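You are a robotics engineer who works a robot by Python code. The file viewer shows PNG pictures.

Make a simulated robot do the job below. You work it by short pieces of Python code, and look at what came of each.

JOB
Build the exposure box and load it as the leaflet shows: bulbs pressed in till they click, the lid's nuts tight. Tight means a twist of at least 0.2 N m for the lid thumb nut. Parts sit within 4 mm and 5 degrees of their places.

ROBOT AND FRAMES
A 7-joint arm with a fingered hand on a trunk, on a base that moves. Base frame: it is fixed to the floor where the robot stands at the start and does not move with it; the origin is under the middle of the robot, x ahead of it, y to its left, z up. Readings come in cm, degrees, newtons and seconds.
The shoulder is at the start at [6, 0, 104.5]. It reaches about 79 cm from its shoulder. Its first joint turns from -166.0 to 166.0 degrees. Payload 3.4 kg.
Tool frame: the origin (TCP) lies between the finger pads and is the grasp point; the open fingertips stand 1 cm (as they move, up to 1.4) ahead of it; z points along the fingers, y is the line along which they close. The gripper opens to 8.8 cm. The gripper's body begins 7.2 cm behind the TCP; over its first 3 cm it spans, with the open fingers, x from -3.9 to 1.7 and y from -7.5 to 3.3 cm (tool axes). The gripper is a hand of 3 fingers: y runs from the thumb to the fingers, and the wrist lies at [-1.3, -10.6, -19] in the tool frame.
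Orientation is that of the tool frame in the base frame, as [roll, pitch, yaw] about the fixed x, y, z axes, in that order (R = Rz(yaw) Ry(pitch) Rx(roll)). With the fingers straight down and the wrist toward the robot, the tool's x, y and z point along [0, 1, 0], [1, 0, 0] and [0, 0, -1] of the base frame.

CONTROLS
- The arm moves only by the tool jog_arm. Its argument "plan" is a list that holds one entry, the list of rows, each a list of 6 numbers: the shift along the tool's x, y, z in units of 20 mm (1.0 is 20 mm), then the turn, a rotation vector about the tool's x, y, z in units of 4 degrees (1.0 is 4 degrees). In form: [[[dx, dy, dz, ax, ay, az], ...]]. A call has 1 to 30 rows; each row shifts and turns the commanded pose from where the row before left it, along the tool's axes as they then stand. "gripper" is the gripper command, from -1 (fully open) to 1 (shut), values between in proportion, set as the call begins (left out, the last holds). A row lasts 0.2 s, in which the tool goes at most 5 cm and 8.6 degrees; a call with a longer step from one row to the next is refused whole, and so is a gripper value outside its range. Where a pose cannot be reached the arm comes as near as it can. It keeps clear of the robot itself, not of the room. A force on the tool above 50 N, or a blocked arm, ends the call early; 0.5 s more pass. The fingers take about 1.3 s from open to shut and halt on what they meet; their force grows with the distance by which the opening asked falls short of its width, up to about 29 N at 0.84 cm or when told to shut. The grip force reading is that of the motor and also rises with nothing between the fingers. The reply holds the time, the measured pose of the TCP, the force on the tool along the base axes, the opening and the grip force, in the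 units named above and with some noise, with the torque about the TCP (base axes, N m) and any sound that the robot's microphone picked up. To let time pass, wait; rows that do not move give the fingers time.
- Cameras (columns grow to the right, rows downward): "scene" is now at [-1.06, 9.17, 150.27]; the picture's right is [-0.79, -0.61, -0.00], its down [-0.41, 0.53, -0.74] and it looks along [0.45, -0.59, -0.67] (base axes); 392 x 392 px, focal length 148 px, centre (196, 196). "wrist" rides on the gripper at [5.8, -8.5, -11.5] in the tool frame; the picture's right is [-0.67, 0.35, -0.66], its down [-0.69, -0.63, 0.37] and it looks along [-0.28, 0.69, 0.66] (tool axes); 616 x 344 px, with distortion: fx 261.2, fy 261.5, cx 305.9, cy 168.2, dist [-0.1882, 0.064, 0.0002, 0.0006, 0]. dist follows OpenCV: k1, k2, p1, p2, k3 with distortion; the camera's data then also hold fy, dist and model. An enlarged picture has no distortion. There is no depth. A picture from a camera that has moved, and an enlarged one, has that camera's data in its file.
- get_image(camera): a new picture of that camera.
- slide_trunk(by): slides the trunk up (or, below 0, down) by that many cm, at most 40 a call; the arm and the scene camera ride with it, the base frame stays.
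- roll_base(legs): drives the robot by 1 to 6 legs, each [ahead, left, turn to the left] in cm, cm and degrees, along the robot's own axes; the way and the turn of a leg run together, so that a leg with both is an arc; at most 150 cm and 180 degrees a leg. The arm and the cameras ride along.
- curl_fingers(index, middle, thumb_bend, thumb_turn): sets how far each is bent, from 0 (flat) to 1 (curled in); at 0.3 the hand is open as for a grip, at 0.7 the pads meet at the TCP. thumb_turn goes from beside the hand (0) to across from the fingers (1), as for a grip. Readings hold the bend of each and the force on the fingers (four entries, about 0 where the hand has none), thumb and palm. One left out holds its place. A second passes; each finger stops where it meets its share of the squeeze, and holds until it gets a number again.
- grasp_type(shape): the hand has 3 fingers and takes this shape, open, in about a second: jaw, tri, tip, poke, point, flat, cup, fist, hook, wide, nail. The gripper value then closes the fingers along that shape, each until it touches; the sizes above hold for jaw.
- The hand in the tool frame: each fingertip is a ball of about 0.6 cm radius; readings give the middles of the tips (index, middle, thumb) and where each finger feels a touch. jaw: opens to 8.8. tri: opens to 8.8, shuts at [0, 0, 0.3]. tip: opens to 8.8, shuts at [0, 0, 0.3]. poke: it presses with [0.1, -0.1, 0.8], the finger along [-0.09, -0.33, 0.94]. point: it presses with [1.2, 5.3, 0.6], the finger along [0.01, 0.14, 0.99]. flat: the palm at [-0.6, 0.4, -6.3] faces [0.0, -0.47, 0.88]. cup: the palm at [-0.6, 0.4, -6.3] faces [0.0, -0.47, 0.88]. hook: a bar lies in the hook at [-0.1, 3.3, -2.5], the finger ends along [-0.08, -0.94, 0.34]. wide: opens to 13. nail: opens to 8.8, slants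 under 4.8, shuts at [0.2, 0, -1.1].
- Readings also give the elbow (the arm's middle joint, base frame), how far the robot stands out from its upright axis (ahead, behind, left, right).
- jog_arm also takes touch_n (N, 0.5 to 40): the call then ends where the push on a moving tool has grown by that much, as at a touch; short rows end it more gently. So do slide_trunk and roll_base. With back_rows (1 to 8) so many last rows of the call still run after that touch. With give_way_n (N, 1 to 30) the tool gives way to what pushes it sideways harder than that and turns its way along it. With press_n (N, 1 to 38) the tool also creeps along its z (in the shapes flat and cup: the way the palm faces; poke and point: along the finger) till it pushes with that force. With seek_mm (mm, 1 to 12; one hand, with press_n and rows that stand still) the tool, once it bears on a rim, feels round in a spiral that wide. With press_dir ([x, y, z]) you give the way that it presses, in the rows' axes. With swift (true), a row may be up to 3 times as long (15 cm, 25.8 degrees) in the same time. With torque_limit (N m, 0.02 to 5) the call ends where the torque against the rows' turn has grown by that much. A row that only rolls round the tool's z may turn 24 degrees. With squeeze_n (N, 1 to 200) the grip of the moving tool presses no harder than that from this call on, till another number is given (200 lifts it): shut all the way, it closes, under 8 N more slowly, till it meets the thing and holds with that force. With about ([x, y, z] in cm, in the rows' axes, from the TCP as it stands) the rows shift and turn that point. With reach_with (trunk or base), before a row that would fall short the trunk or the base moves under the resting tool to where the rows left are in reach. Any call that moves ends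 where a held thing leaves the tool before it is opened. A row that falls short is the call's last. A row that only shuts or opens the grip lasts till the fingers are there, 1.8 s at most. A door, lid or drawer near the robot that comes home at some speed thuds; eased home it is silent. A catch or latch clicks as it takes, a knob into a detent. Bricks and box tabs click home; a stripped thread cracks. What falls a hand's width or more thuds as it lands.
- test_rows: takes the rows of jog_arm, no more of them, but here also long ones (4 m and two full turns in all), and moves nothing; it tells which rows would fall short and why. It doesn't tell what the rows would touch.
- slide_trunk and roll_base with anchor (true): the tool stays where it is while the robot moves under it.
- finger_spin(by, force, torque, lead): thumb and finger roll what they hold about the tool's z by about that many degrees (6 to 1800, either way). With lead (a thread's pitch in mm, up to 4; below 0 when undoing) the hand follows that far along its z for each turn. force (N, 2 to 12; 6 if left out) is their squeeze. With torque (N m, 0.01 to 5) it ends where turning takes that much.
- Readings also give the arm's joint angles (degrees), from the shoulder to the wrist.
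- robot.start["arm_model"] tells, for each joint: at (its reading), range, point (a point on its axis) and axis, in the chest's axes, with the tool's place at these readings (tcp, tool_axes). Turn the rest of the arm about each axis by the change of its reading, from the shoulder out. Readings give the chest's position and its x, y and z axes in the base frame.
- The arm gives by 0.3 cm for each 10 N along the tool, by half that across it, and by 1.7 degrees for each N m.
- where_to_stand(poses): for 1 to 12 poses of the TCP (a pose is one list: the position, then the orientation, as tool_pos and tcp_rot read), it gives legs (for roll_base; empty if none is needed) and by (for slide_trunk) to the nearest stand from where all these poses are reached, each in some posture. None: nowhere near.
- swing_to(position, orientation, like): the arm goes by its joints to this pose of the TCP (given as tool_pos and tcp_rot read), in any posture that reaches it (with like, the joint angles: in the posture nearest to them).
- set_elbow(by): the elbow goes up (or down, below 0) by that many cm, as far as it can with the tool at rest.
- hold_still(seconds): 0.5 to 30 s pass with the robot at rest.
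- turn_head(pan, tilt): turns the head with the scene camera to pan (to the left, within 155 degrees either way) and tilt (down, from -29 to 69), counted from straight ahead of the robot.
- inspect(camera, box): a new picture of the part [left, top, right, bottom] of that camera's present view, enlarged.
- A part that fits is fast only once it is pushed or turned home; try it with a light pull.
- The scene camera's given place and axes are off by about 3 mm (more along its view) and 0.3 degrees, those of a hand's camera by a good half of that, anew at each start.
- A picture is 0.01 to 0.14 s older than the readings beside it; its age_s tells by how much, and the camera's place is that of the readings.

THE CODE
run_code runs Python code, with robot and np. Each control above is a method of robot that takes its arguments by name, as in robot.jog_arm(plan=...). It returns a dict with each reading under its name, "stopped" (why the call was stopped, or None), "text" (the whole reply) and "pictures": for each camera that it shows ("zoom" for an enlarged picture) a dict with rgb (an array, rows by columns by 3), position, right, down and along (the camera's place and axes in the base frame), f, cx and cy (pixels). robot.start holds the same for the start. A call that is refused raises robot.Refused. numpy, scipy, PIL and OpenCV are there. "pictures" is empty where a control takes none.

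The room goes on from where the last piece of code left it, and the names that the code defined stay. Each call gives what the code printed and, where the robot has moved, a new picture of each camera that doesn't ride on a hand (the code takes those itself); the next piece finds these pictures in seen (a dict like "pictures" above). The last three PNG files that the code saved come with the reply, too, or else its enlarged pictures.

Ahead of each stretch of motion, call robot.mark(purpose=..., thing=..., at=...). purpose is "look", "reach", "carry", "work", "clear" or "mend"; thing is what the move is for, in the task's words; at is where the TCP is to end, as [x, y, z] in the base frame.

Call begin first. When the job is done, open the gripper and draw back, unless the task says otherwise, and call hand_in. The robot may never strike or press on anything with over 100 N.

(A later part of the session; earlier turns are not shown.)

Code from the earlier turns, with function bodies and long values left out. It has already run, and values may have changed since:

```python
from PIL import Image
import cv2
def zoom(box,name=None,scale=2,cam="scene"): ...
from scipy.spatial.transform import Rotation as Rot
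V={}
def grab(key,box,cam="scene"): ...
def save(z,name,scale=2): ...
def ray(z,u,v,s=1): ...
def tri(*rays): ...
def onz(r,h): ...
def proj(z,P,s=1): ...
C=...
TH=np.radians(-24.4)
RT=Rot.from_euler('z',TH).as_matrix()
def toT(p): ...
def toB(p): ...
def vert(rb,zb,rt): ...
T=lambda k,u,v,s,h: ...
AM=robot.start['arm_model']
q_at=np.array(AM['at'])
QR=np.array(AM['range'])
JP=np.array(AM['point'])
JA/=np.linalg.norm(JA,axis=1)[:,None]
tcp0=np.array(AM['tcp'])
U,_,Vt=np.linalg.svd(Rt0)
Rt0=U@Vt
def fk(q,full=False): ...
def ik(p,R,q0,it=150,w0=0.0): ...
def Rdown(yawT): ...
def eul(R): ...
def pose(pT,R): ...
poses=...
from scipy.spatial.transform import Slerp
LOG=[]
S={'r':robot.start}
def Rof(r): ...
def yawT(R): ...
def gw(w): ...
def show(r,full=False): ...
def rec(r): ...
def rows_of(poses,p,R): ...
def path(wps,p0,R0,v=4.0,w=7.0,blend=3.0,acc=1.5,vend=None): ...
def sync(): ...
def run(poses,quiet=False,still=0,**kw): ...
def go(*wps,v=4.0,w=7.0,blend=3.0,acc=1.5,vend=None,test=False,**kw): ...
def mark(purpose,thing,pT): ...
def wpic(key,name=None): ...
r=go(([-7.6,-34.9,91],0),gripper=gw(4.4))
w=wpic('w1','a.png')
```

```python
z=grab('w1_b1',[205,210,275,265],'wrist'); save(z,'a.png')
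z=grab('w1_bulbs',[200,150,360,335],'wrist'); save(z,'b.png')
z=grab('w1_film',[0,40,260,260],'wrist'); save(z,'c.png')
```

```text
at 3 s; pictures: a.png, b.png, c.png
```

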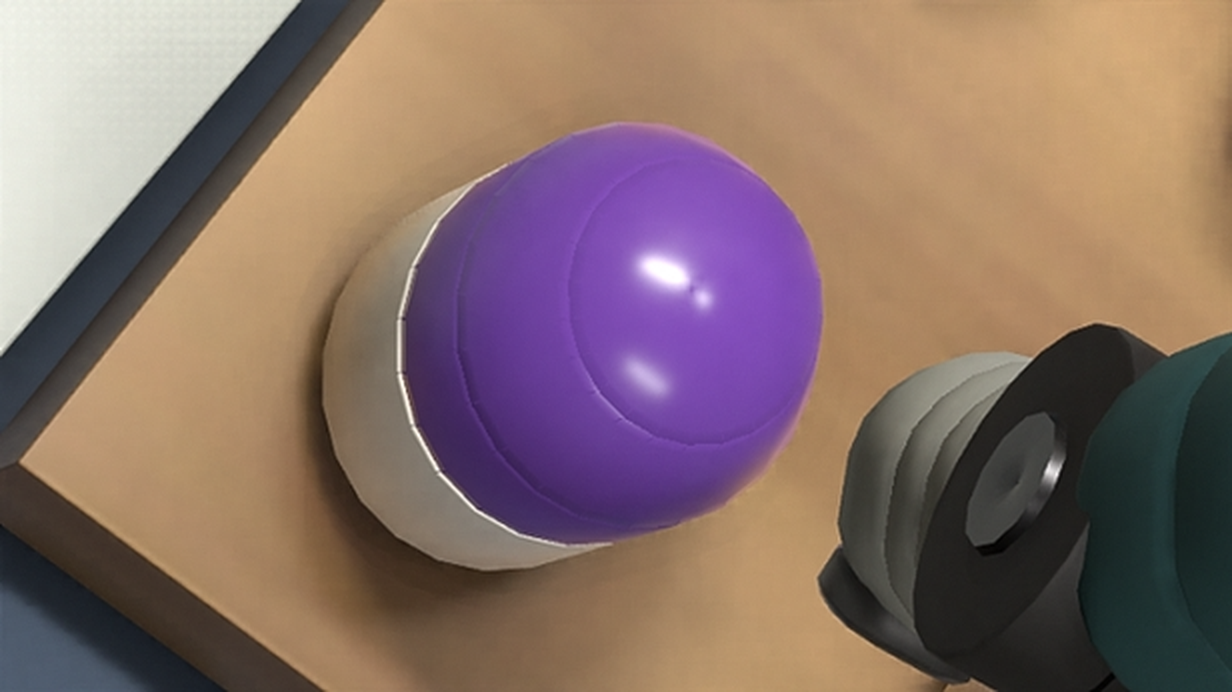

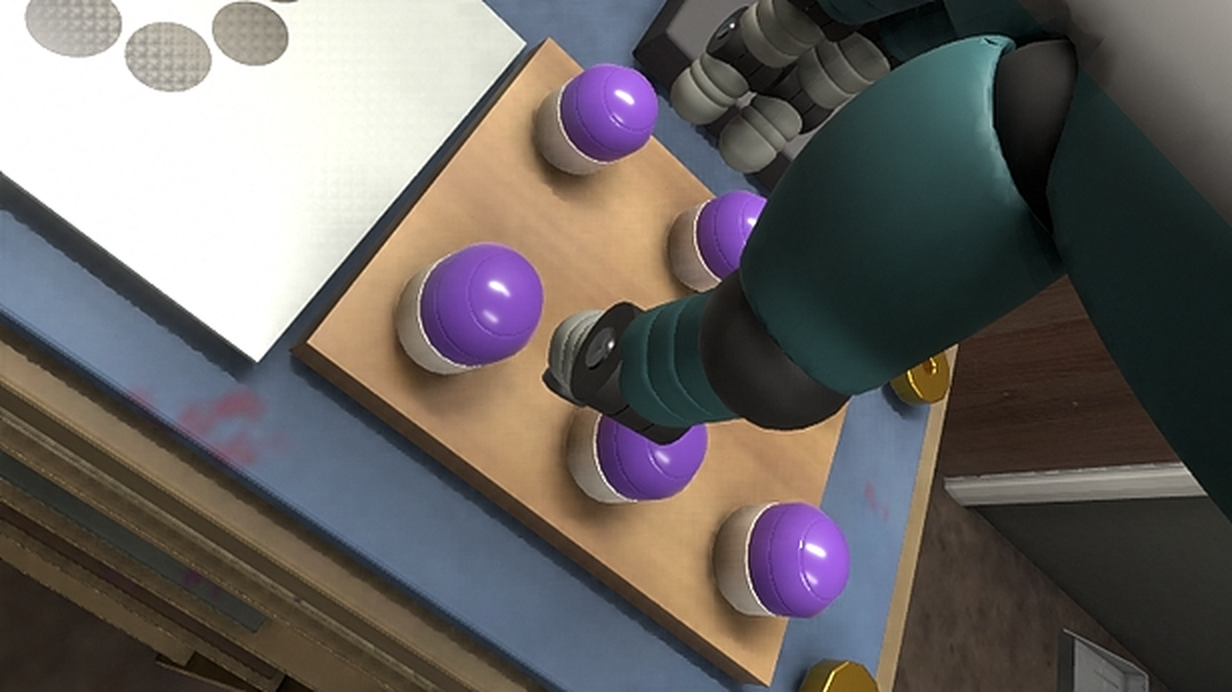

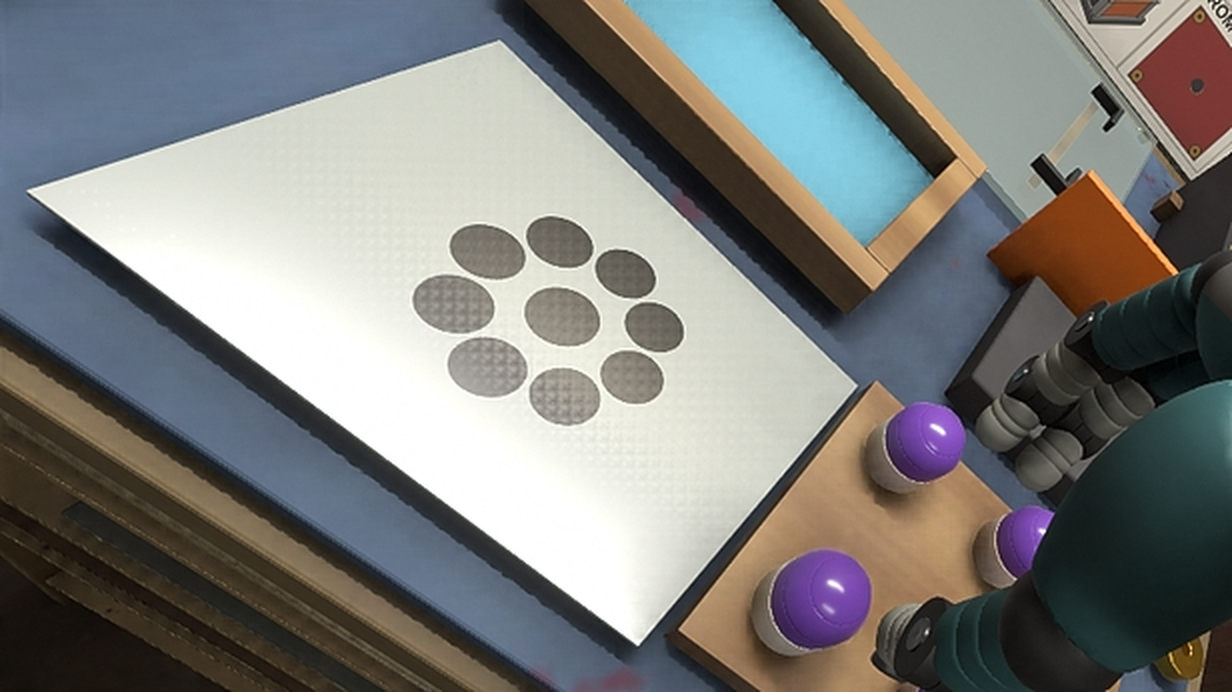

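```python
from scipy.optimize import least_squares
OBS=[]
def ob(key,s,**pts):
    for n,(u,v) in pts.items():
        OBS[:]=[o for o in OBS if not(o[0]==n and o[1]==key)]; OBS.append((n,key,u/s,v/s))
for n,a,u,v,b,u2,v2 in C:
    if n.startswith('blb'): continue
    ob(a,3,**{n:(u,v)}); ob(b,2,**{n:(u2,v2)})
ob('w1_film',2,filmNL=(27,191),filmFL=(500,40),filmFR=(857,385),filmNR=(638,645),frNR=(889,273),frFR=(987,168),filmC=(562,316),boardFL=(877,381),padNL=(972,385))
ob('w0_film',2,filmC=(405,392),boardFL=(649,559)); ob('s0_film',3,filmC=(619,658),boardFL=(808,389))
ob('w1_b1',2,boardNL=(21,463)); ob('w1_bulbs',2,boardNR=(769,685))
OBS[:]=[o for o in OBS if not(o[0]=='padNL' and o[1]=='w1_film')]
CAL={'w':np.zeros(6),'s':np.zeros(6)}; SHOT={}
def camfix(key,cal=None,shot=None):
    z=V[key] if isinstance(key,str) else key; c='w' if (key[0]=='w' if isinstance(key,str) else z['cam']=='w') else 's'
    d=(cal or CAL)[c].copy()
    if isinstance(key,str): d=d+(shot if shot is not None else SHOT).get(key.split('_')[0],0)
    R=np.stack([z['right'],z['down'],z['along']],1); U,_,Vt=np.linalg.svd(R); R=U@Vt
    o=dict(z); o['position']=np.array(z['position'])+R@d[:3]; R=R@Rot.from_rotvec(d[3:],degrees=True).as_matrix()
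    o['right'],o['down'],o['along']=R.T; return o
def cray(key,u,v,s=1): return ray(camfix(key),u,v,s)
def CT(key,u,v,s,h): return toT(onz(cray(key,u,v,s),h))
LEVEL=[['A1','A2','A3','B1','B2','B3'],['filmNL','filmFL','filmFR','filmNR','filmC'],['frFL','frFR','frNL','frNR'],['lidhNL','lidhFL','lidhFR','lidhNR'],['boardNL','boardNR','boardFL'],['rodNR','rodFR','rodNL','rodFL'],['baseNR','baseFR','baseNL','baseFL'],['padNL','padNR','padFL','padFR']]
PT={}
def BA(verbose=True,sp=0.03,sr=0.04):
    global PT
    names=sorted({o[0] for o in OBS if len({q[1].split('_')[0] for q in OBS if q[0]==o[0]})>1})
    obs=[o for o in OBS if o[0] in names]; shots=sorted({o[1].split('_')[0] for o in obs})
    X=np.array([tri(*[cray(o[1],o[2],o[3]) for o in obs if o[0]==n])[0] for n in names])
    keys=sorted({o[1] for o in obs}); G={k:([names.index(o[0]) for o in obs if o[1]==k],np.array([o[2:] for o in obs if o[1]==k])) for k in keys}
    def un(x):
        return {'w':x[:6],'s':x[6:12]},{s:x[12+6*i:18+6*i] for i,s in enumerate(shots)},x[12+6*len(shots):].reshape(-1,3)
    def f(x):
        cal,sh,X=un(x); r=[cal['w']/np.array([.18]*3+[.18]*3),cal['s']/np.array([.3,.3,.45,.3,.3,.3])]+[sh[s]/np.array([sp]*3+[sr]*3) for s in shots]
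        for L in LEVEL:
            zz=np.array([X[names.index(n),2] for n in L if n in names])
            if len(zz)>1: r.append((zz-zz.mean())/0.02)
        for k in keys:
            r.append((proj(camfix(k,cal,sh),X[G[k][0]])-G[k][1]).ravel()/0.6)
        return np.concatenate(r)
    x0=np.r_[CAL['w'],CAL['s'],np.concatenate([SHOT.get(s,np.zeros(6)) for s in shots]),X.ravel()]
    o=least_squares(f,x0,loss='soft_l1',f_scale=2.0,max_nfev=30); cal,sh,X=un(o.x); CAL.update(cal); SHOT.update(sh)
    sd=np.sqrt(np.diag(np.linalg.inv(o.jac.T@o.jac)))
    PT={n:toT(X[i]) for i,n in enumerate(names)}
    if verbose:
        print('wrist',CAL['w'],'+-',sd[:6]); print('scene',CAL['s'],'+-',sd[6:12])
        for s in shots: print(s,SHOT[s])
        for k in keys:
            e=proj(camfix(k),X[G[k][0]])-G[k][1]
            for i,ee in zip(G[k][0],e):
                if np.linalg.norm(ee)>1.5: print('  res',k,names[i],ee)
BA()
for n,p in PT.items(): print(n,p)
```

```text
wrist [ 0.02  0.18 -0.15 -0.02  0.05  0.09] +- [0.15 0.16 0.17 0.1  0.11 0.13]
scene [-0.12 -0.02  0.51  0.2   0.13 -0.07] +- [0.22 0.2  0.29 0.12 0.15 0.14]
s0 [-0. -0.  0.  0.  0. -0.]
w0 [ 0.01  0.   -0.   -0.    0.02  0.01]
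w1 [-0.01  0.   -0.    0.   -0.02 -0.  ]
  res w1_film frNR [-6.9  7.4]
A1 [ 2.84  5.12 83.99]
A2 [ 2.89 -0.53 83.98]
A3 [ 2.88 -6.05 83.99]
B1 [-3.42  5.12 83.98]
B2 [-3.36 -0.5  83.98]
baseFR [  9.43 -12.39  82.98]
baseNR [-10.31 -12.52  82.99]
boardFL [  1.12 -32.88  82.02]
boardNL [ -9.72 -32.88  82.02]
boardNR [ -9.7  -48.01  82.01]
filmC [ -4.92 -24.91  81.84]
filmFL [  0.69 -17.52  81.84]
filmFR [  0.47 -32.48  81.84]
filmNL [-10.32 -17.41  81.84]
filmNR [-10.51 -32.34  81.84]
frFL [ 13.7  -15.57  83.62]
frFR [ 13.59 -30.51  83.62]
frNL [  2.69 -15.59  83.62]
frNR [  2.83 -30.51  83.62]
glFL [ 34.95 -14.99  82.2 ]
glhFL [ 33.66 -15.94  82.25]
glhNL [ 16.68 -15.92  82.19]
lidhFL [33.1  10.06 82.64]
lidhFR [ 33.08 -10.98  82.64]
lidhNL [15.96  9.99 82.64]
padNL [  4.11 -35.73  82.68]
padNR [  4.14 -47.53  82.68]
rodFR [  8.21 -11.02  95.32]
rodNR [ -8.91 -11.05  95.31]
at 3 s; pictures: none, as the robot has not moved
```

```python
OBS[:]=[o for o in OBS if not(o[0]=='frNR' and o[1]=='w1_film')]
BA(False)
def circ(c,r,n=48,R=np.eye(3)):
    a=np.linspace(0,2*np.pi,n); return np.asarray(c)+(np.stack([r*np.cos(a),r*np.sin(a),0*a],1))@R.T
def overlay(key,lines,name,s=2,cam=None):
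    z=cam or camfix(key); im=np.array(Image.fromarray(z['rgb']).resize((int(z['rgb'].shape[1]*s),int(z['rgb'].shape[0]*s)),Image.LANCZOS))
    cols=[(0,255,0),(255,0,0),(0,255,255),(255,255,0),(255,0,255)]
    for i,L in enumerate(lines):
        p=proj(z,L,s)-0.5
        if len(p)==1: cv2.circle(im,tuple(int(round(x)) for x in p[0]),3,cols[i%5],-1)
        else: cv2.polylines(im,[np.round(p*16).astype(np.int32)],False,cols[i%5],1,cv2.LINE_AA,4)
    Image.fromarray(im).save(name)
def ball(key,c,r):
    z=camfix(key); d=c-z['position']; d/=np.linalg.norm(d); a=np.cross(d,[0,0,1.]); a/=np.linalg.norm(a); return circ(c,r,R=np.stack([a,np.cross(d,a),d],1))
MP=np.array([5.8,-8.5,-11.5])
def camR(z):
    R=np.stack([z['right'],z['down'],z['along']],1); U,_,Vt=np.linalg.svd(R); return U@Vt
MR=Rot.from_matrix([Rof(robot.start).T@camR(V['w0']),Rof(V['w1']['read']).T@camR(V['w1'])]).mean().as_matrix()
print(MR.T)
def toolof(z):
    R=camR(z)@MR.T; return np.array(z['position'])-R@MP,R
# fit rings of the bulb: points picked on rings in w1_b1
def fitring(key,pts,s,c0):
    rays=[cray(key,u,v,s) for u,v in pts]
    def f(x): return [np.linalg.norm(onz(r,x[2])[:2]-c0[:2])-x[0] for r in rays]+[0*x[1]]
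    o=least_squares(f,[1.1,0,c0[2]]); return o.x[0],o.x[2],np.abs(o.fun).max()
def fitcirc(key,pts,s,h):
    P=np.array([CT(key,u,v,s,h)[:2] for u,v in pts]); o=least_squares(lambda x:np.linalg.norm(P-x[:2],axis=1)-x[2],np.r_[P.mean(0),1]); return o.x
ring1=[(569,290),(580,220),(612,180),(660,159),(580,360),(620,420),(690,444),(760,433)]
ring3=[(510,163),(446,215),(411,265),(399,320),(398,373),(413,428),(440,472),(478,512),(523,536),(566,546),(608,545)]
bot=[(340,290),(324,370),(326,412),(366,510),(404,544),(445,565),(490,571),(535,566)]
for h in (84.6,84.9,85.2): print('ring1',h,fitcirc('w1_b1',ring1,2,h))
for h in (83.0,83.3,83.6): print('ring3',h,fitcirc('w1_b1',ring3,2,h))
for h in (82.0,82.3): print('bot',h,fitcirc('w1_b1',bot,2,h))
for h in (85.0,85.3,85.6): print('apex',h,CT('w1_b1',693,289,2,h))
print(toT(tri(cray('w1_b1',625,322,2),cray('w0_bulbs',471,175,2),cray('s0_right',519,980,3))[0]))
p,R=toolof(V['w1'])
tips=[p+R@np.array(t) for t in S['r']['fingertips']]
overlay('w1_bulbs',[ball('w1_bulbs',t,0.6) for t in tips],'a.png')
```

```text
[[-0.67  0.35 -0.66]
 [-0.69 -0.63  0.37]
 [-0.28  0.7   0.66]]
ring1 84.6 [ -7.29 -35.22   0.95]
ring1 84.9 [ -7.44 -35.12   0.93]
ring1 85.2 [ -7.59 -35.02   0.92]
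ring3 83.0 [ -7.29 -35.23   1.33]
ring3 83.3 [ -7.43 -35.14   1.31]
ring3 83.6 [ -7.57 -35.04   1.29]
bot 82.0 [ -7.38 -35.17   1.32]
bot 82.3 [ -7.51 -35.09   1.3 ]
apex 85.0 [ -7.48 -35.02  85.  ]
apex 85.3 [ -7.63 -34.92  85.3 ]
apex 85.6 [ -7.78 -34.82  85.6 ]
[ -7.48 -35.06  84.08]
at 3 s; pictures: a.png
```

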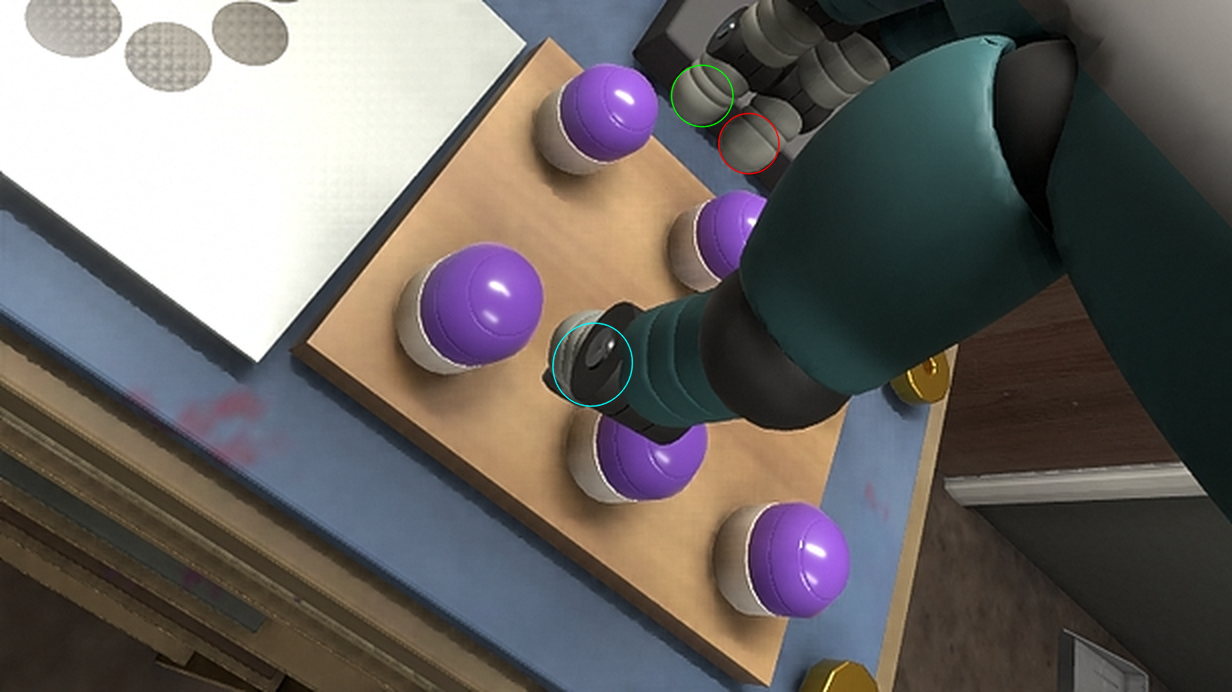

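```python
def resync():
    w=robot.get_image(camera='wrist')['pictures']['wrist']; S['p'],S['R']=toolof(w); return toT(S['p'])
def here(): return toT(S['p'])
print(resync())
go(([-7.5,-34.92,83.6],0),v=3)
print(resync())
r=run([],still=1,gripper=1,squeeze_n=16); show(r,True)
w=wpic('w2'); z=grab('w2_z',[220,160,350,270],'wrist'); save(z,'a.png')
```

```text
[ -7.4  -34.96  90.96]
t4.3 T [ -7.55 -34.92  83.64] yaw -0.0 z [0.002, 0.002, -1.0] F [-0.59 -0.16  0.4 ] M [-0.01 -0.    0.01] w 4.35 gf 0.1 stop: None | joints allow a turn about the tool's z of: [0.0, -160.0]
[ -7.58 -34.98  83.65]
t6.1 T [ -7.56 -34.89  83.66] yaw -0.0 z [0.002, 0.002, -1.0] F [-0.94 -0.1   0.  ] M [0.01 0.   0.01] w 1.77 gf 15.7 stop: None | mean force: [-0.23, 0.33, 0.05] / touch: [[0.39, 1.03, 0.31], [-0.77, 1.1, 0.33], [0.03, -1.31, 0.19]] / joints allow a turn about the tool's z of: [0.0, -160.0]
time: 6.1
tool_pos: [35.4, -35.8, 83.66]
tcp_rot: [179.9, -0.1, 65.6]
contact_force: [-0.9, 0.3, 0.0]
mean force: [-0.23, 0.33, 0.05]
ft_torque: [0.01, 0.0, 0.01]
grip_width: 1.77
gripper_force: 15.7
shape: jaw
bend: [0.63, 0.63, 0.6, 1.0]
finger forces: [9.1, 5.3, 0.0, 0.0, 15.3, 0.0]
fingertips: [[0.5, 1.38, 0.32], [-1.01, 1.47, 0.28], [0.08, -1.63, 0.2]]
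touch: [[0.39, 1.03, 0.31], [-0.77, 1.1, 0.33], [0.03, -1.31, 0.19]]
joint angles: [-84.2, -39.0, -137.9, 111.7, -4.8, 8.3, -38.2]
elbow: [6.49, -18.75, 123.5]
joints allow a turn about the tool's z of: [0.0, -160.0]
trunk travel left (down, up): [-51.8, 7.2]
robot x, y, heading: [0.18, 0.1, -0.0]
stands out: [39.5, 24.5, 23.7, 39.4]
chest position: [-0.04, -0.09, 104.48]
chest axes: [[1.0, 0.0, 0.0007], [0.0, 1.0, 0.0001], [-0.0007, -0.0001, 1.0]]
head pan, tilt: [-52.4, 42.0]
at 6 s; pictures: scene, a.png
```

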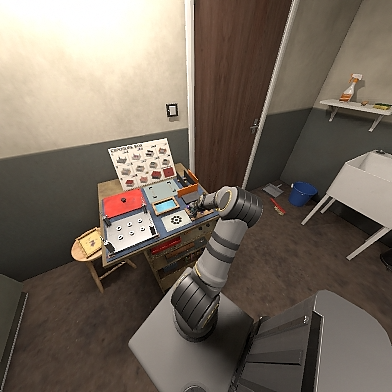

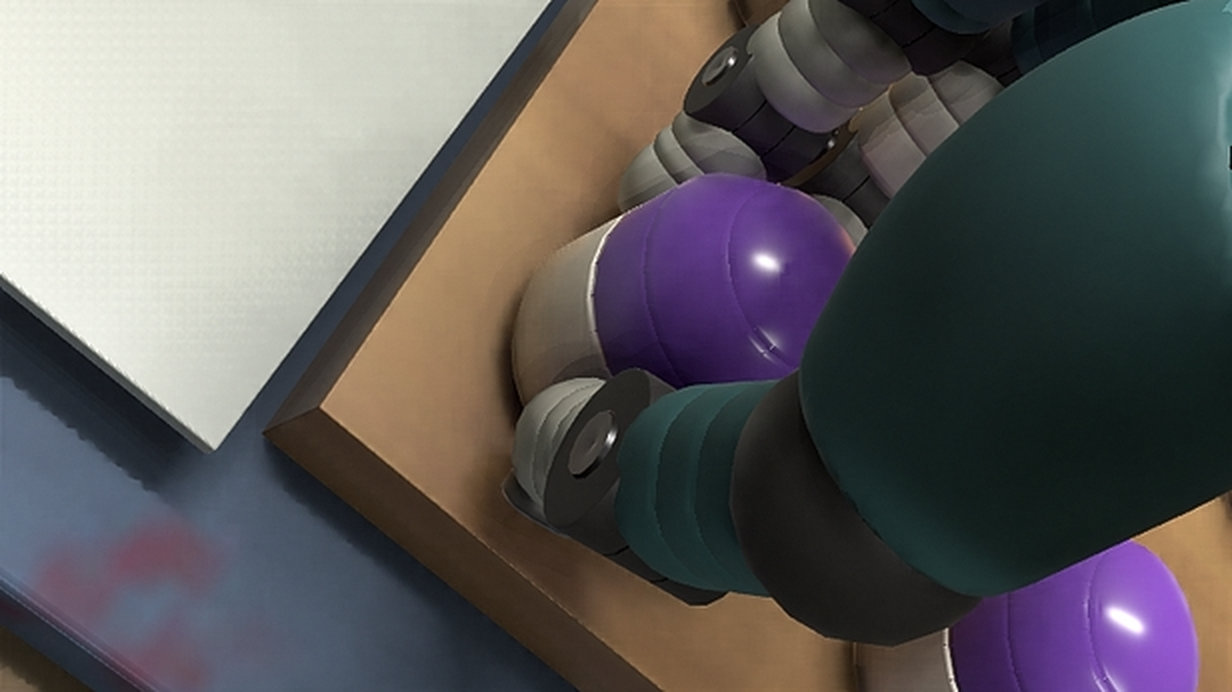

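```python
z=grab('w2_film',[0,0,300,240],'wrist'); save(z,'b.png')
mark('carry','bulb',[2.85,5.3,85.5])
wp=[([-7.55,-34.95,89.5],0),([-0.5,-18,91],-5),([1.5,-2,90.5],-15),([2.9,5.25,88.2],-20)]
go(*wp,test=True)
r=go(*wp,blend=2.5); print(r['fingertips'],r['joint angles'])
print(resync())
w=wpic('w3','a.png'); z=grab('w3_z',[190,160,340,275],'wrist'); save(z,'c.png')
```

```text
15 every row is in reach
fingertips at the last pose, as now bent (base frame): [[62.9, -4.0, 87.9], [61.8, -5.1, 87.9], [60.4, -2.1, 88.0]]
t10.4 T [ 2.92  5.37 88.11] yaw -19.5 z [0.001, 0.003, -1.0] F [ 0.36  1.15 -0.4 ] M [-0.05 -0.02  0.01] w 1.81 gf 15.1 stop: None | touch: [[0.51, 1.1, 0.31], [-0.79, 1.12, 0.28], [0.0, -1.25, 0.16]] / joints allow a turn about the tool's z of: [40.0, -120.0]
[[0.62, 1.26, 0.28], [-0.88, 1.43, 0.21], [0.08, -1.63, 0.2]] [-146.3, -56.9, -122.7, 83.7, -90.6, 63.2, 93.4]
[ 2.88  5.43 88.11]
at 10 s; pictures: scene, b.png, a.png, c.png
```

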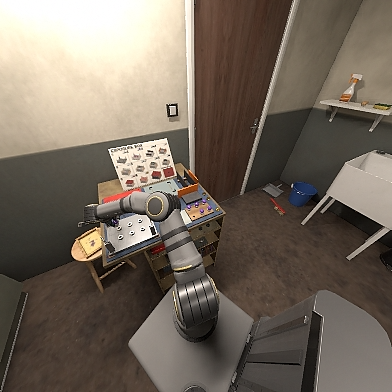

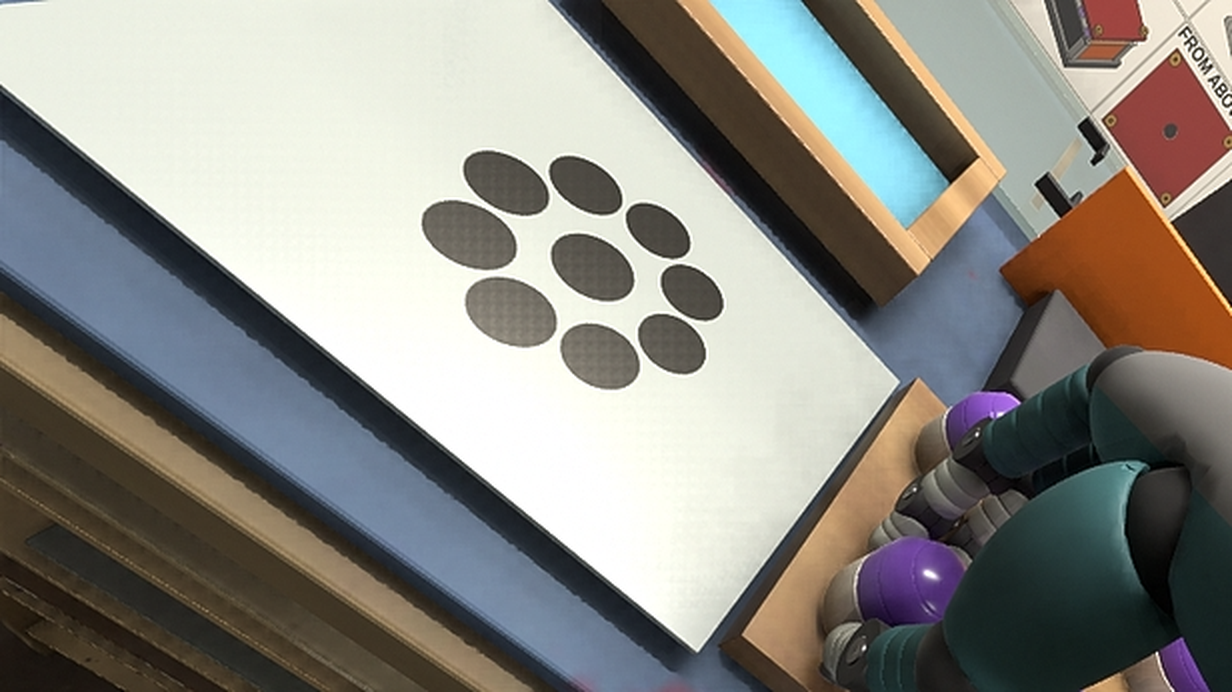

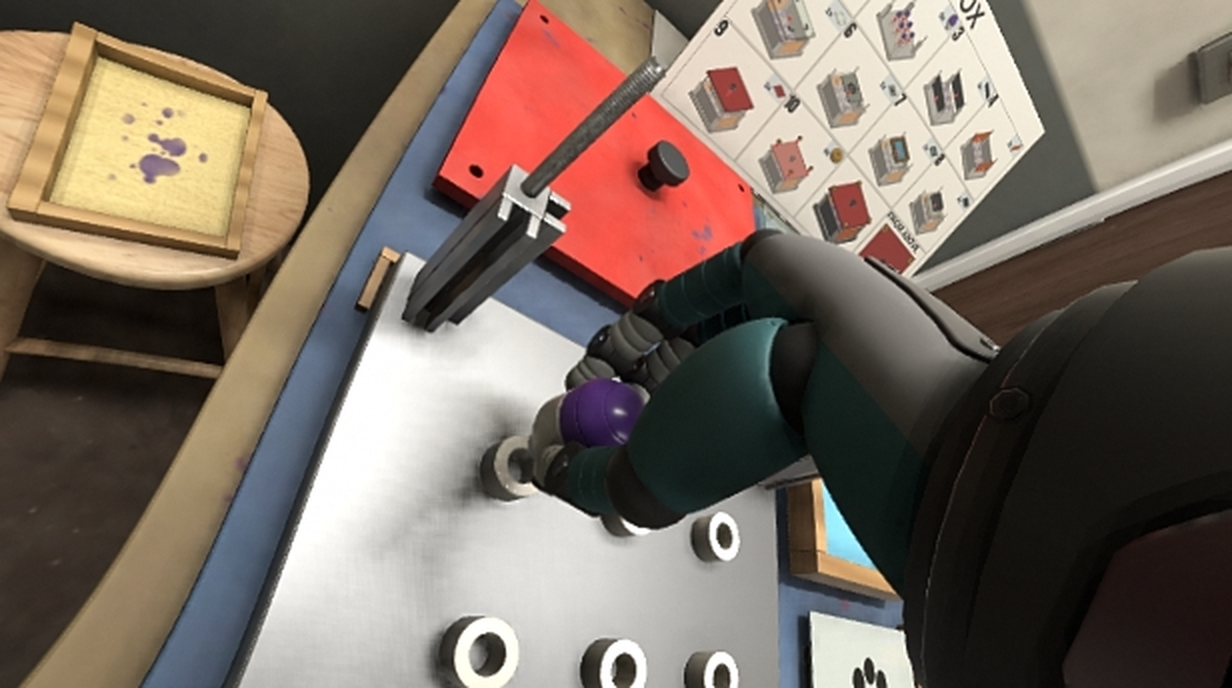

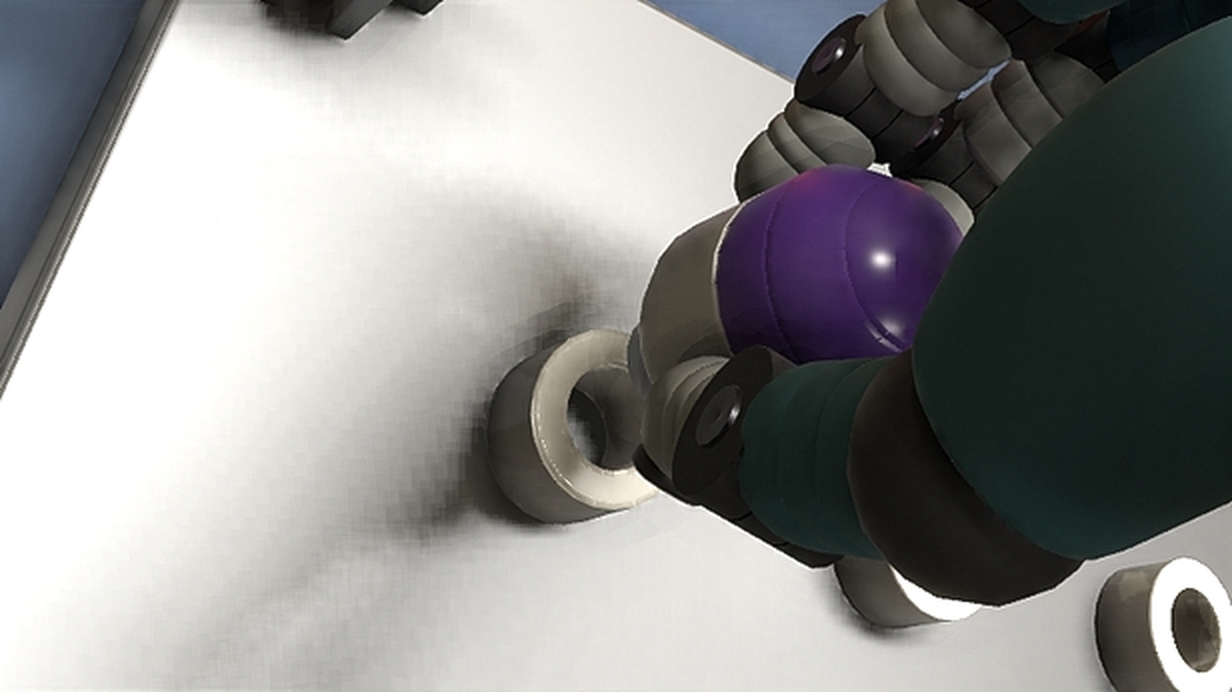

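```python
z=grab('w3_soc',[210,240,390,344],'wrist'); save(z,'a.png')
z=grab('w3_post',[190,0,390,170],'wrist'); save(z,'b.png')
z=grab('s3_b',[98,205,138,245]); save(z,'c.png',3); print(z['position'],z['along'])
```

```text
[ -0.89   9.22 150.31] [ 0.45 -0.59 -0.67]
at 10 s; pictures: a.png, b.png, c.png
```

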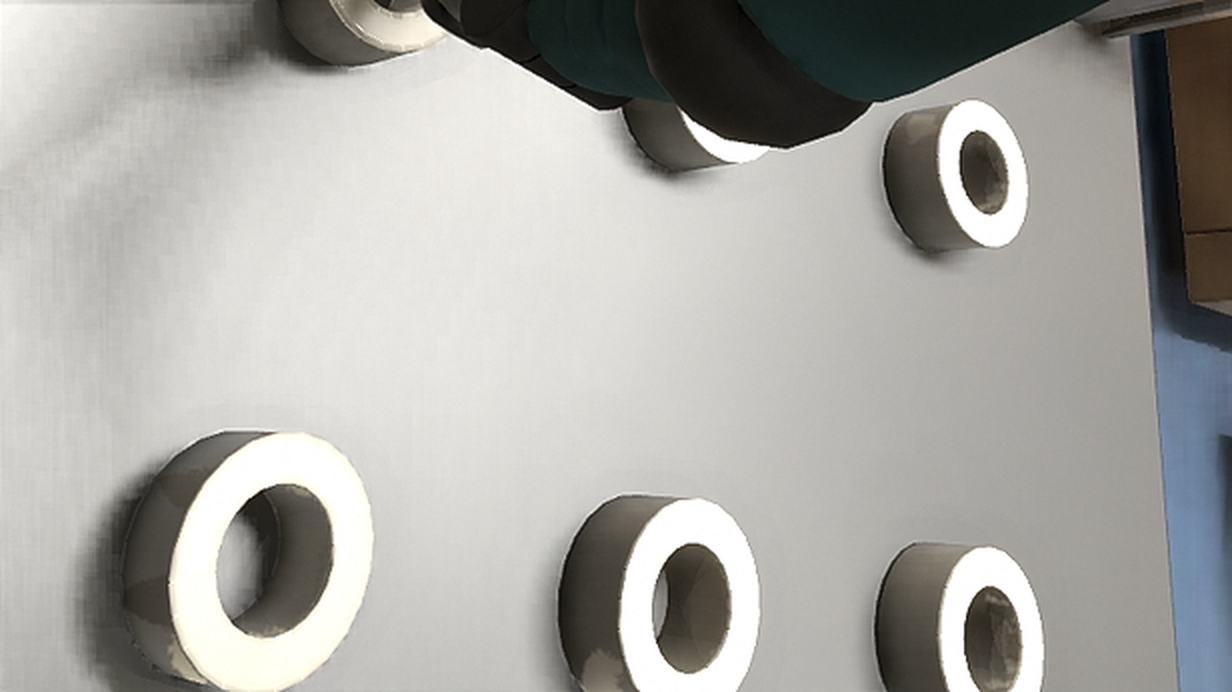

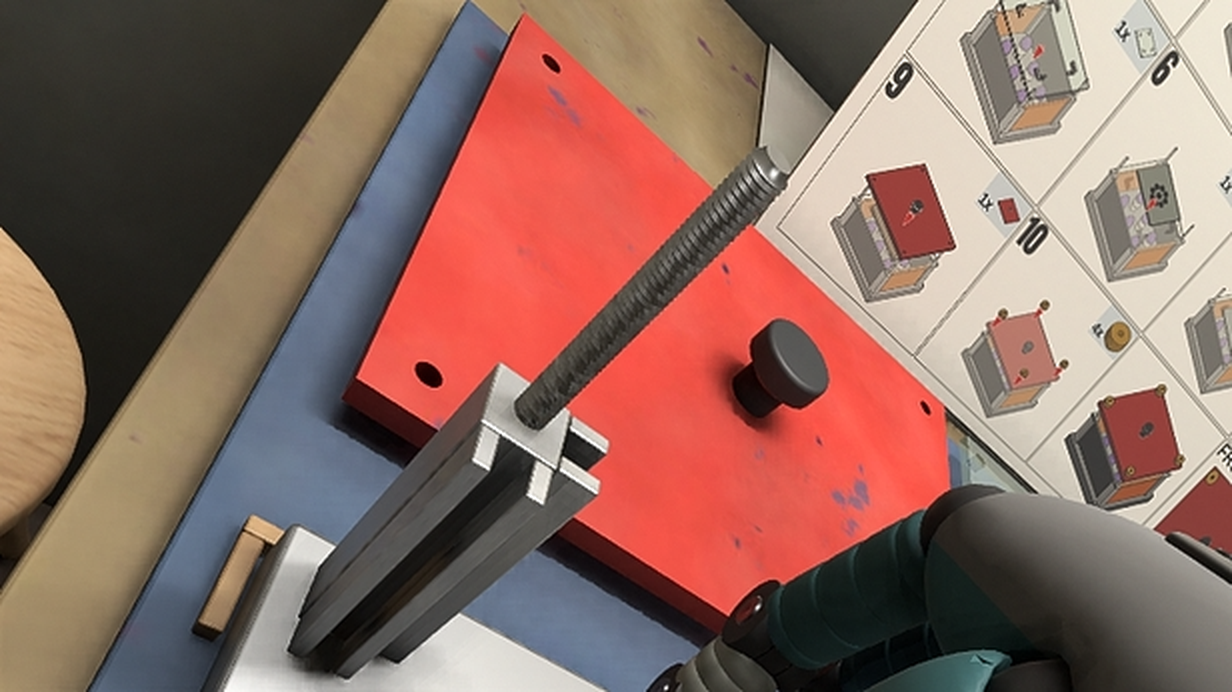

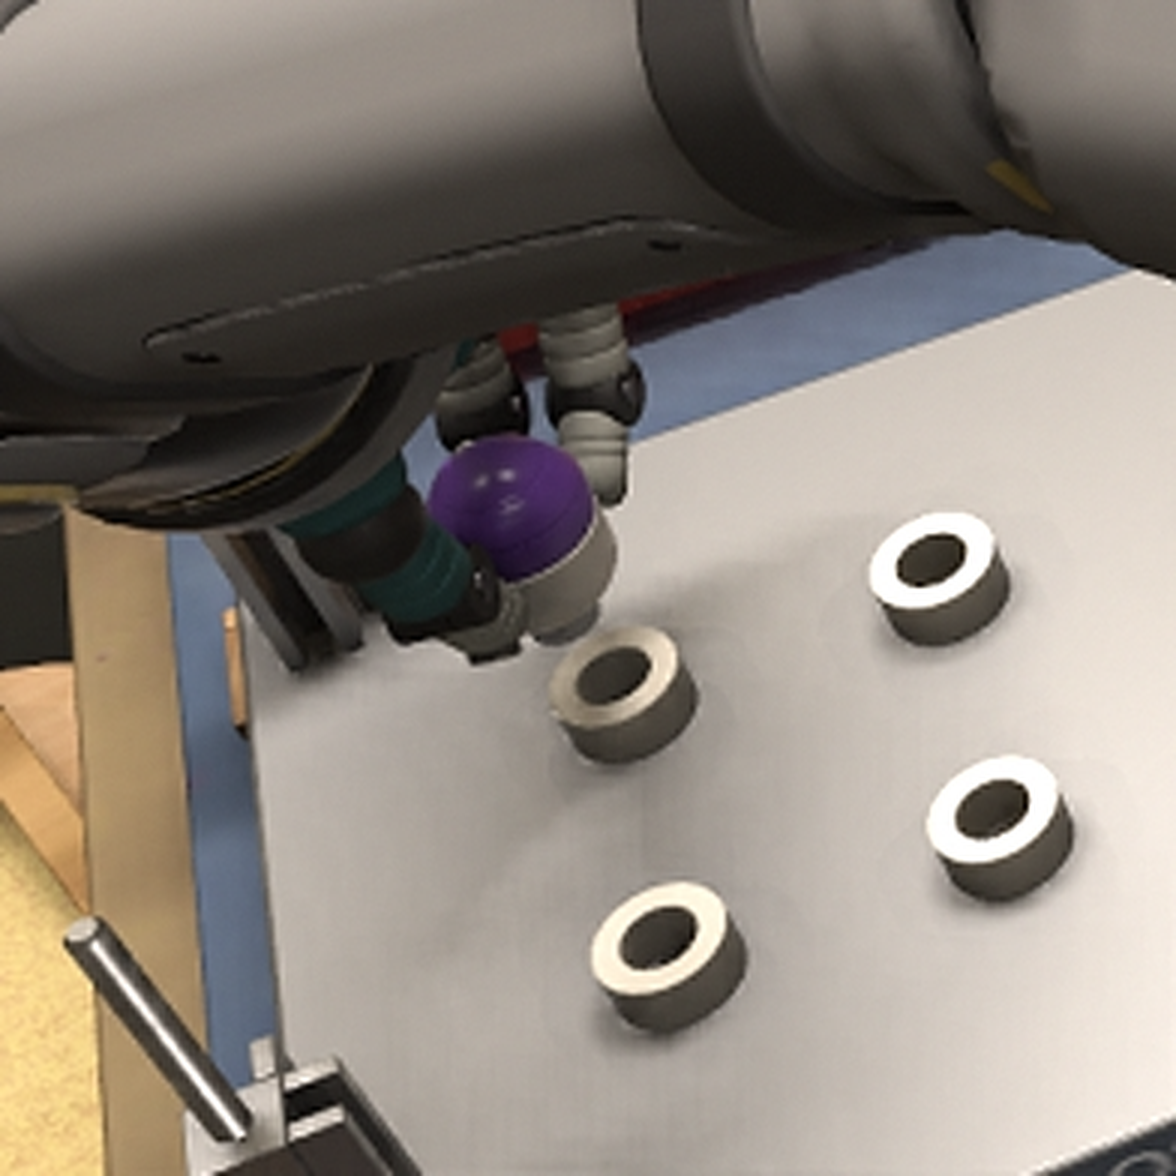

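```python
ob('w3_soc',2,B1=(276,561),B2=(691,609),B3=(993,643),A3=(984,172))
ob('w3_post',2,lidhFL=(551,62),lidhNL=(428,374),lidhFR=(926,408),rodFL=(775,160),knob=(799,358))
ob('w3_z',2,A1=(611,417))
ob('s0_base',3,B3=(781,452),rodFL=(51,150),rodNL=(77,592)); ob('s0_lid',3,rodFL=(23,734),knob=(574,477)); ob('w0_base',2,knob=(1033,310))
ob('s3_b',3,A1=(614,675),A2=(931,560),B1=(659,937),B2=(991,809),rodNL=(84,935))
ob('w2_film',2,filmFR=(900,385),filmNR=(697,653),boardFL=(920,379),filmC=(593,266),frFR=(1006,174)); ob('w2_z',2,boardNL=(321,406),filmNR=(215,451))
OBS[:]=[o for o in OBS if not(o[0] in('rodNL',) or (o[0]=='knob' and o[1]=='w0_base'))]
BA()
for n,p in PT.items(): print(n,p)
```

```text
wrist [-0.04  0.26 -0.24  0.02 -0.07 -0.01] +- [0.14 0.14 0.17 0.07 0.08 0.07]
scene [-0.07 -0.03  0.42  0.09  0.15 -0.21] +- [0.19 0.17 0.22 0.09 0.09 0.09]
s0 [-0.   -0.    0.    0.01 -0.    0.  ]
s3 [ 0.    0.   -0.   -0.01  0.01 -0.01]
w0 [ 0.03  0.    0.   -0.02  0.02  0.02]
w1 [-0.01  0.03 -0.01 -0.02 -0.01 -0.01]
w2 [-0.02 -0.02 -0.    0.02 -0.02 -0.01]
w3 [ 0.01 -0.01  0.    0.02 -0.    0.  ]
A1 [ 2.55  5.12 83.95]
A2 [ 2.59 -0.5  83.94]
A3 [ 2.56 -6.08 83.97]
B1 [-3.67  5.11 83.95]
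B2 [-3.66 -0.49 83.95]
B3 [-3.64 -6.11 83.95]
baseFR [  9.14 -12.36  82.94]
baseNR [-10.56 -12.52  82.95]
boardFL [  0.91 -32.88  82.  ]
boardNL [ -9.89 -32.87  82.  ]
boardNR [ -9.86 -48.    81.99]
filmC [ -5.13 -24.89  81.81]
filmFL [  0.45 -17.51  81.81]
filmFR [  0.25 -32.48  81.81]
filmNL [-10.54 -17.41  81.81]
filmNR [-10.73 -32.35  81.81]
frFL [ 13.43 -15.53  83.56]
frFR [ 13.37 -30.48  83.56]
frNL [  2.45 -15.57  83.56]
frNR [  2.51 -30.48  83.56]
glFL [ 34.59 -14.92  82.14]
glhFL [ 33.31 -15.88  82.19]
glhNL [ 16.39 -15.88  82.14]
knob [24.23 -0.52 84.87]
lidhFL [32.71 10.08 82.56]
lidhFR [ 32.73 -10.94  82.57]
lidhNL [15.64 10.04 82.55]
padNL [  3.86 -35.7   82.66]
padNR [  3.92 -47.48  82.67]
rodFL [ 7.88 10.07 95.27]
rodFR [  7.95 -10.99  95.27]
rodNR [ -9.13 -11.04  95.26]
at 10 s; pictures: none, as the robot has not moved
```

```python
def ringres(key,pts,s,c,Rm,r):
    out=[]
    for u,v in pts:
        o,d=cray(key,u,v,s); o=Rm.T@(o-c); d=Rm.T@d; q=o-d*o[2]/d[2]; out.append(np.linalg.norm(q[:2])-r)
    return out
p,R=toolof(V['w3'])
w_r3=[(740,206),(722,230),(714,270),(716,310),(724,345)]
w_bot=[(672,240),(655,265),(642,300),(638,330),(645,365)]
w_pin=[(634,330),(628,355),(632,385)]
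c=p+R@np.array([-0.15,-0.03,0.3])
L=lambda c:[circ(c,1.3),circ(c-[0,0,1.3],1.3),circ(c-[0,0,2.3],0.55),circ(toB(PT['A1']),0.6),circ(toB(PT['A1']),1.15)]
overlay('w3_z',L(c)+[ball('w3_z',p+R@np.array(t),0.6) for t in S['r']['fingertips']],'a.png'); overlay('s3_b',L(c),'b.png',3)
print(toT(c))
```

```text
[ 2.8   5.3  87.81]
at 10 s; pictures: a.png, b.png
```

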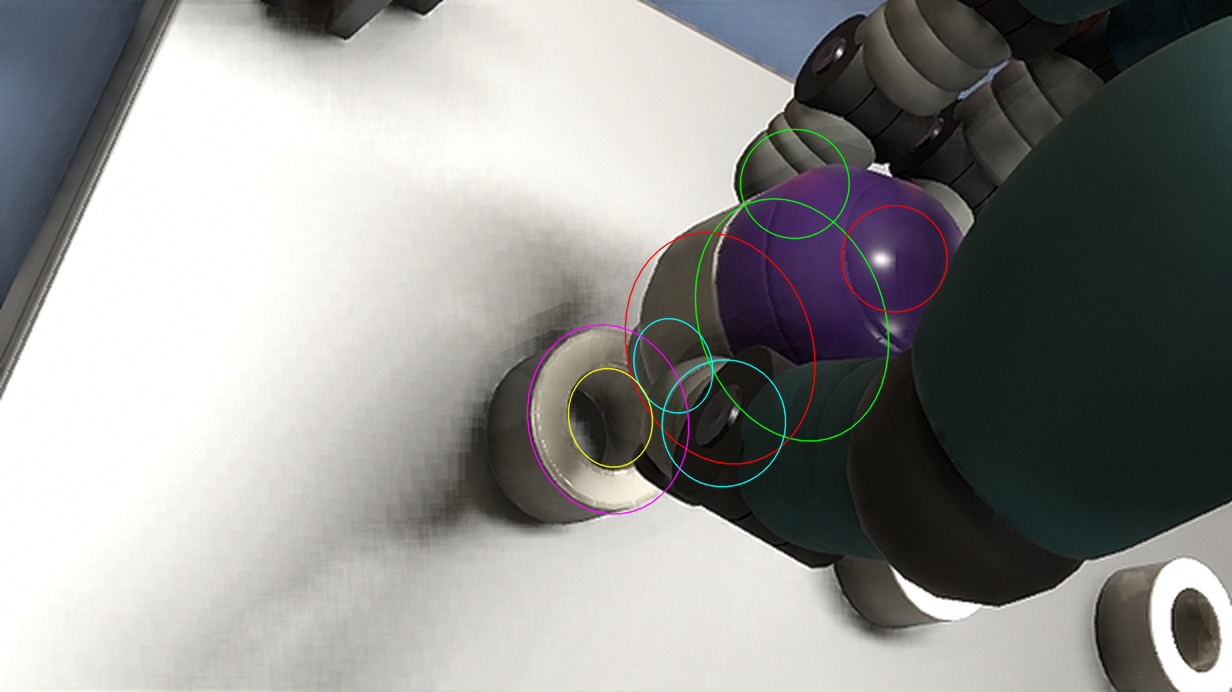

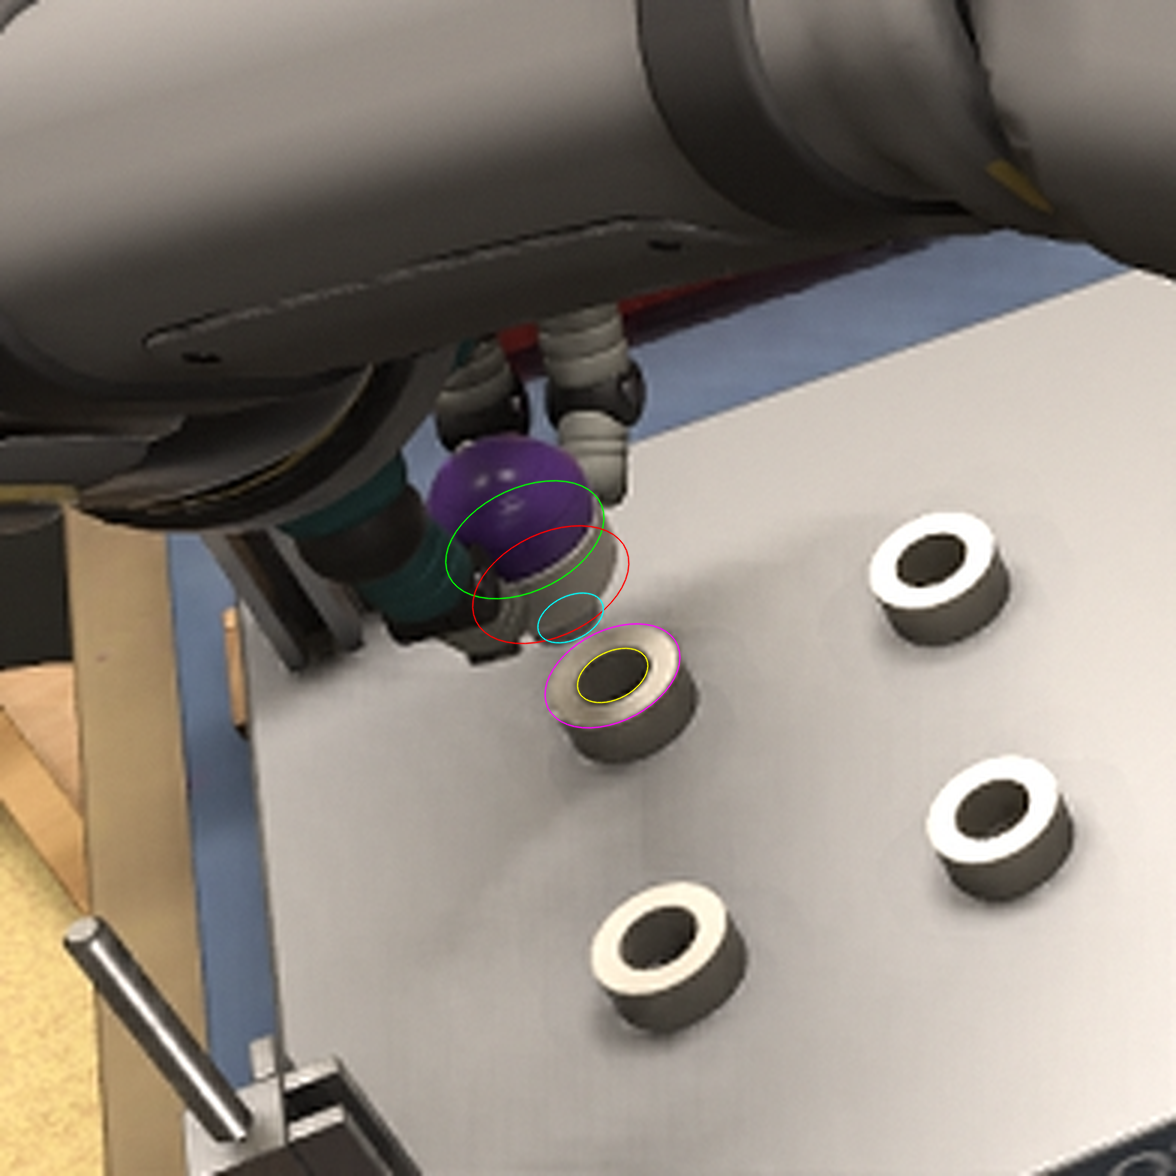

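```python
mark('work','bulb',[2.63,5.22,85.5])
h=here()
go((h+[-0.25,-0.21,-1.2],-19.5),v=1.5)
print(resync())
r=run([],still=12,press_n=18,seek_mm=3); show(r,True)
print(resync())
w=wpic('w4'); z=grab('w4_z',[190,160,340,275],'wrist'); save(z,'a.png'); z=grab('s4_b',[104,212,130,238]); save(z,'b.png',3)
```

```text
t11.3 T [ 2.68  5.17 87.05] yaw -19.6 z [-0.003, -0.004, -1.0] F [-0.63 -0.07  0.4 ] M [-0.02  0.04  0.02] w 1.81 gf 16.0 stop: None | touch: [[0.5, 1.06, 0.31], [-0.8, 1.17, 0.29], [-0.11, -1.28, 0.15]] / joints allow a turn about the tool's z of: [50.0, -120.0]
[ 2.58  5.03 87.01]
t13.9 T [ 2.61  5.1  85.54] yaw -19.7 z [0.002, -0.004, -1.0] F [-2.16 -0.32  3.6 ] M [ 0.    0.01 -0.03] w 1.85 gf 15.8 stop: stopped in row 11: it sank and bears again, or is held from two sides; the commanded pose is now the measured one | mean force: [-0.07, 0.66, 3.9] / touch: [[0.42, 1.06, 0.35], [-0.74, 1.02, 0.28], [0.17, -1.39, 0.22]] / joints allow a turn about the tool's z of: [50.0, -120.0] / the tool went since the first touch: [0.02, 0.05, -0.11] / heard: snap / stopped in row 11: it sank and bears again, or is held from two sides; the commanded pose is now the measured one
time: 13.9
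tool_pos: [61.18, -3.58, 85.54]
tcp_rot: [179.8, 0.2, 45.9]
contact_force: [-2.1, 0.6, 3.6]
mean force: [-0.07, 0.66, 3.9]
ft_torque: [0.01, 0.01, -0.03]
grip_width: 1.85
gripper_force: 15.8
shape: jaw
bend: [0.65, 0.64, 0.59, 1.0]
finger forces: [9.4, 6.0, 0.0, 0.1, 16.8, 0.0]
fingertips: [[0.62, 1.26, 0.28], [-0.89, 1.28, 0.29], [0.08, -1.63, 0.2]]
touch: [[0.42, 1.06, 0.35], [-0.74, 1.02, 0.28], [0.17, -1.39, 0.22]]
joint angles: [-145.4, -61.2, -121.5, 84.7, -96.1, 64.0, 96.2]
elbow: [26.9, -10.99, 115.51]
joints allow a turn about the tool's z of: [50.0, -120.0]
the tool went since the first touch: [0.02, 0.05, -0.11]
trunk travel left (down, up): [-51.9, 7.1]
robot x, y, heading: [0.18, 0.1, -0.0]
stands out: [65.0, 24.5, 23.7, 23.7]
chest position: [-0.06, 0.01, 104.48]
chest axes: [[1.0, 0.0, 0.0005], [0.0, 1.0, -0.0005], [-0.0005, 0.0005, 1.0]]
head pan, tilt: [-52.4, 42.0]
heard: snap
stopped in row 11: it sank and bears again, or is held from two sides; the commanded pose is now the measured one
[ 2.62  5.2  85.51]
at 14 s; pictures: scene, a.png, b.png
```

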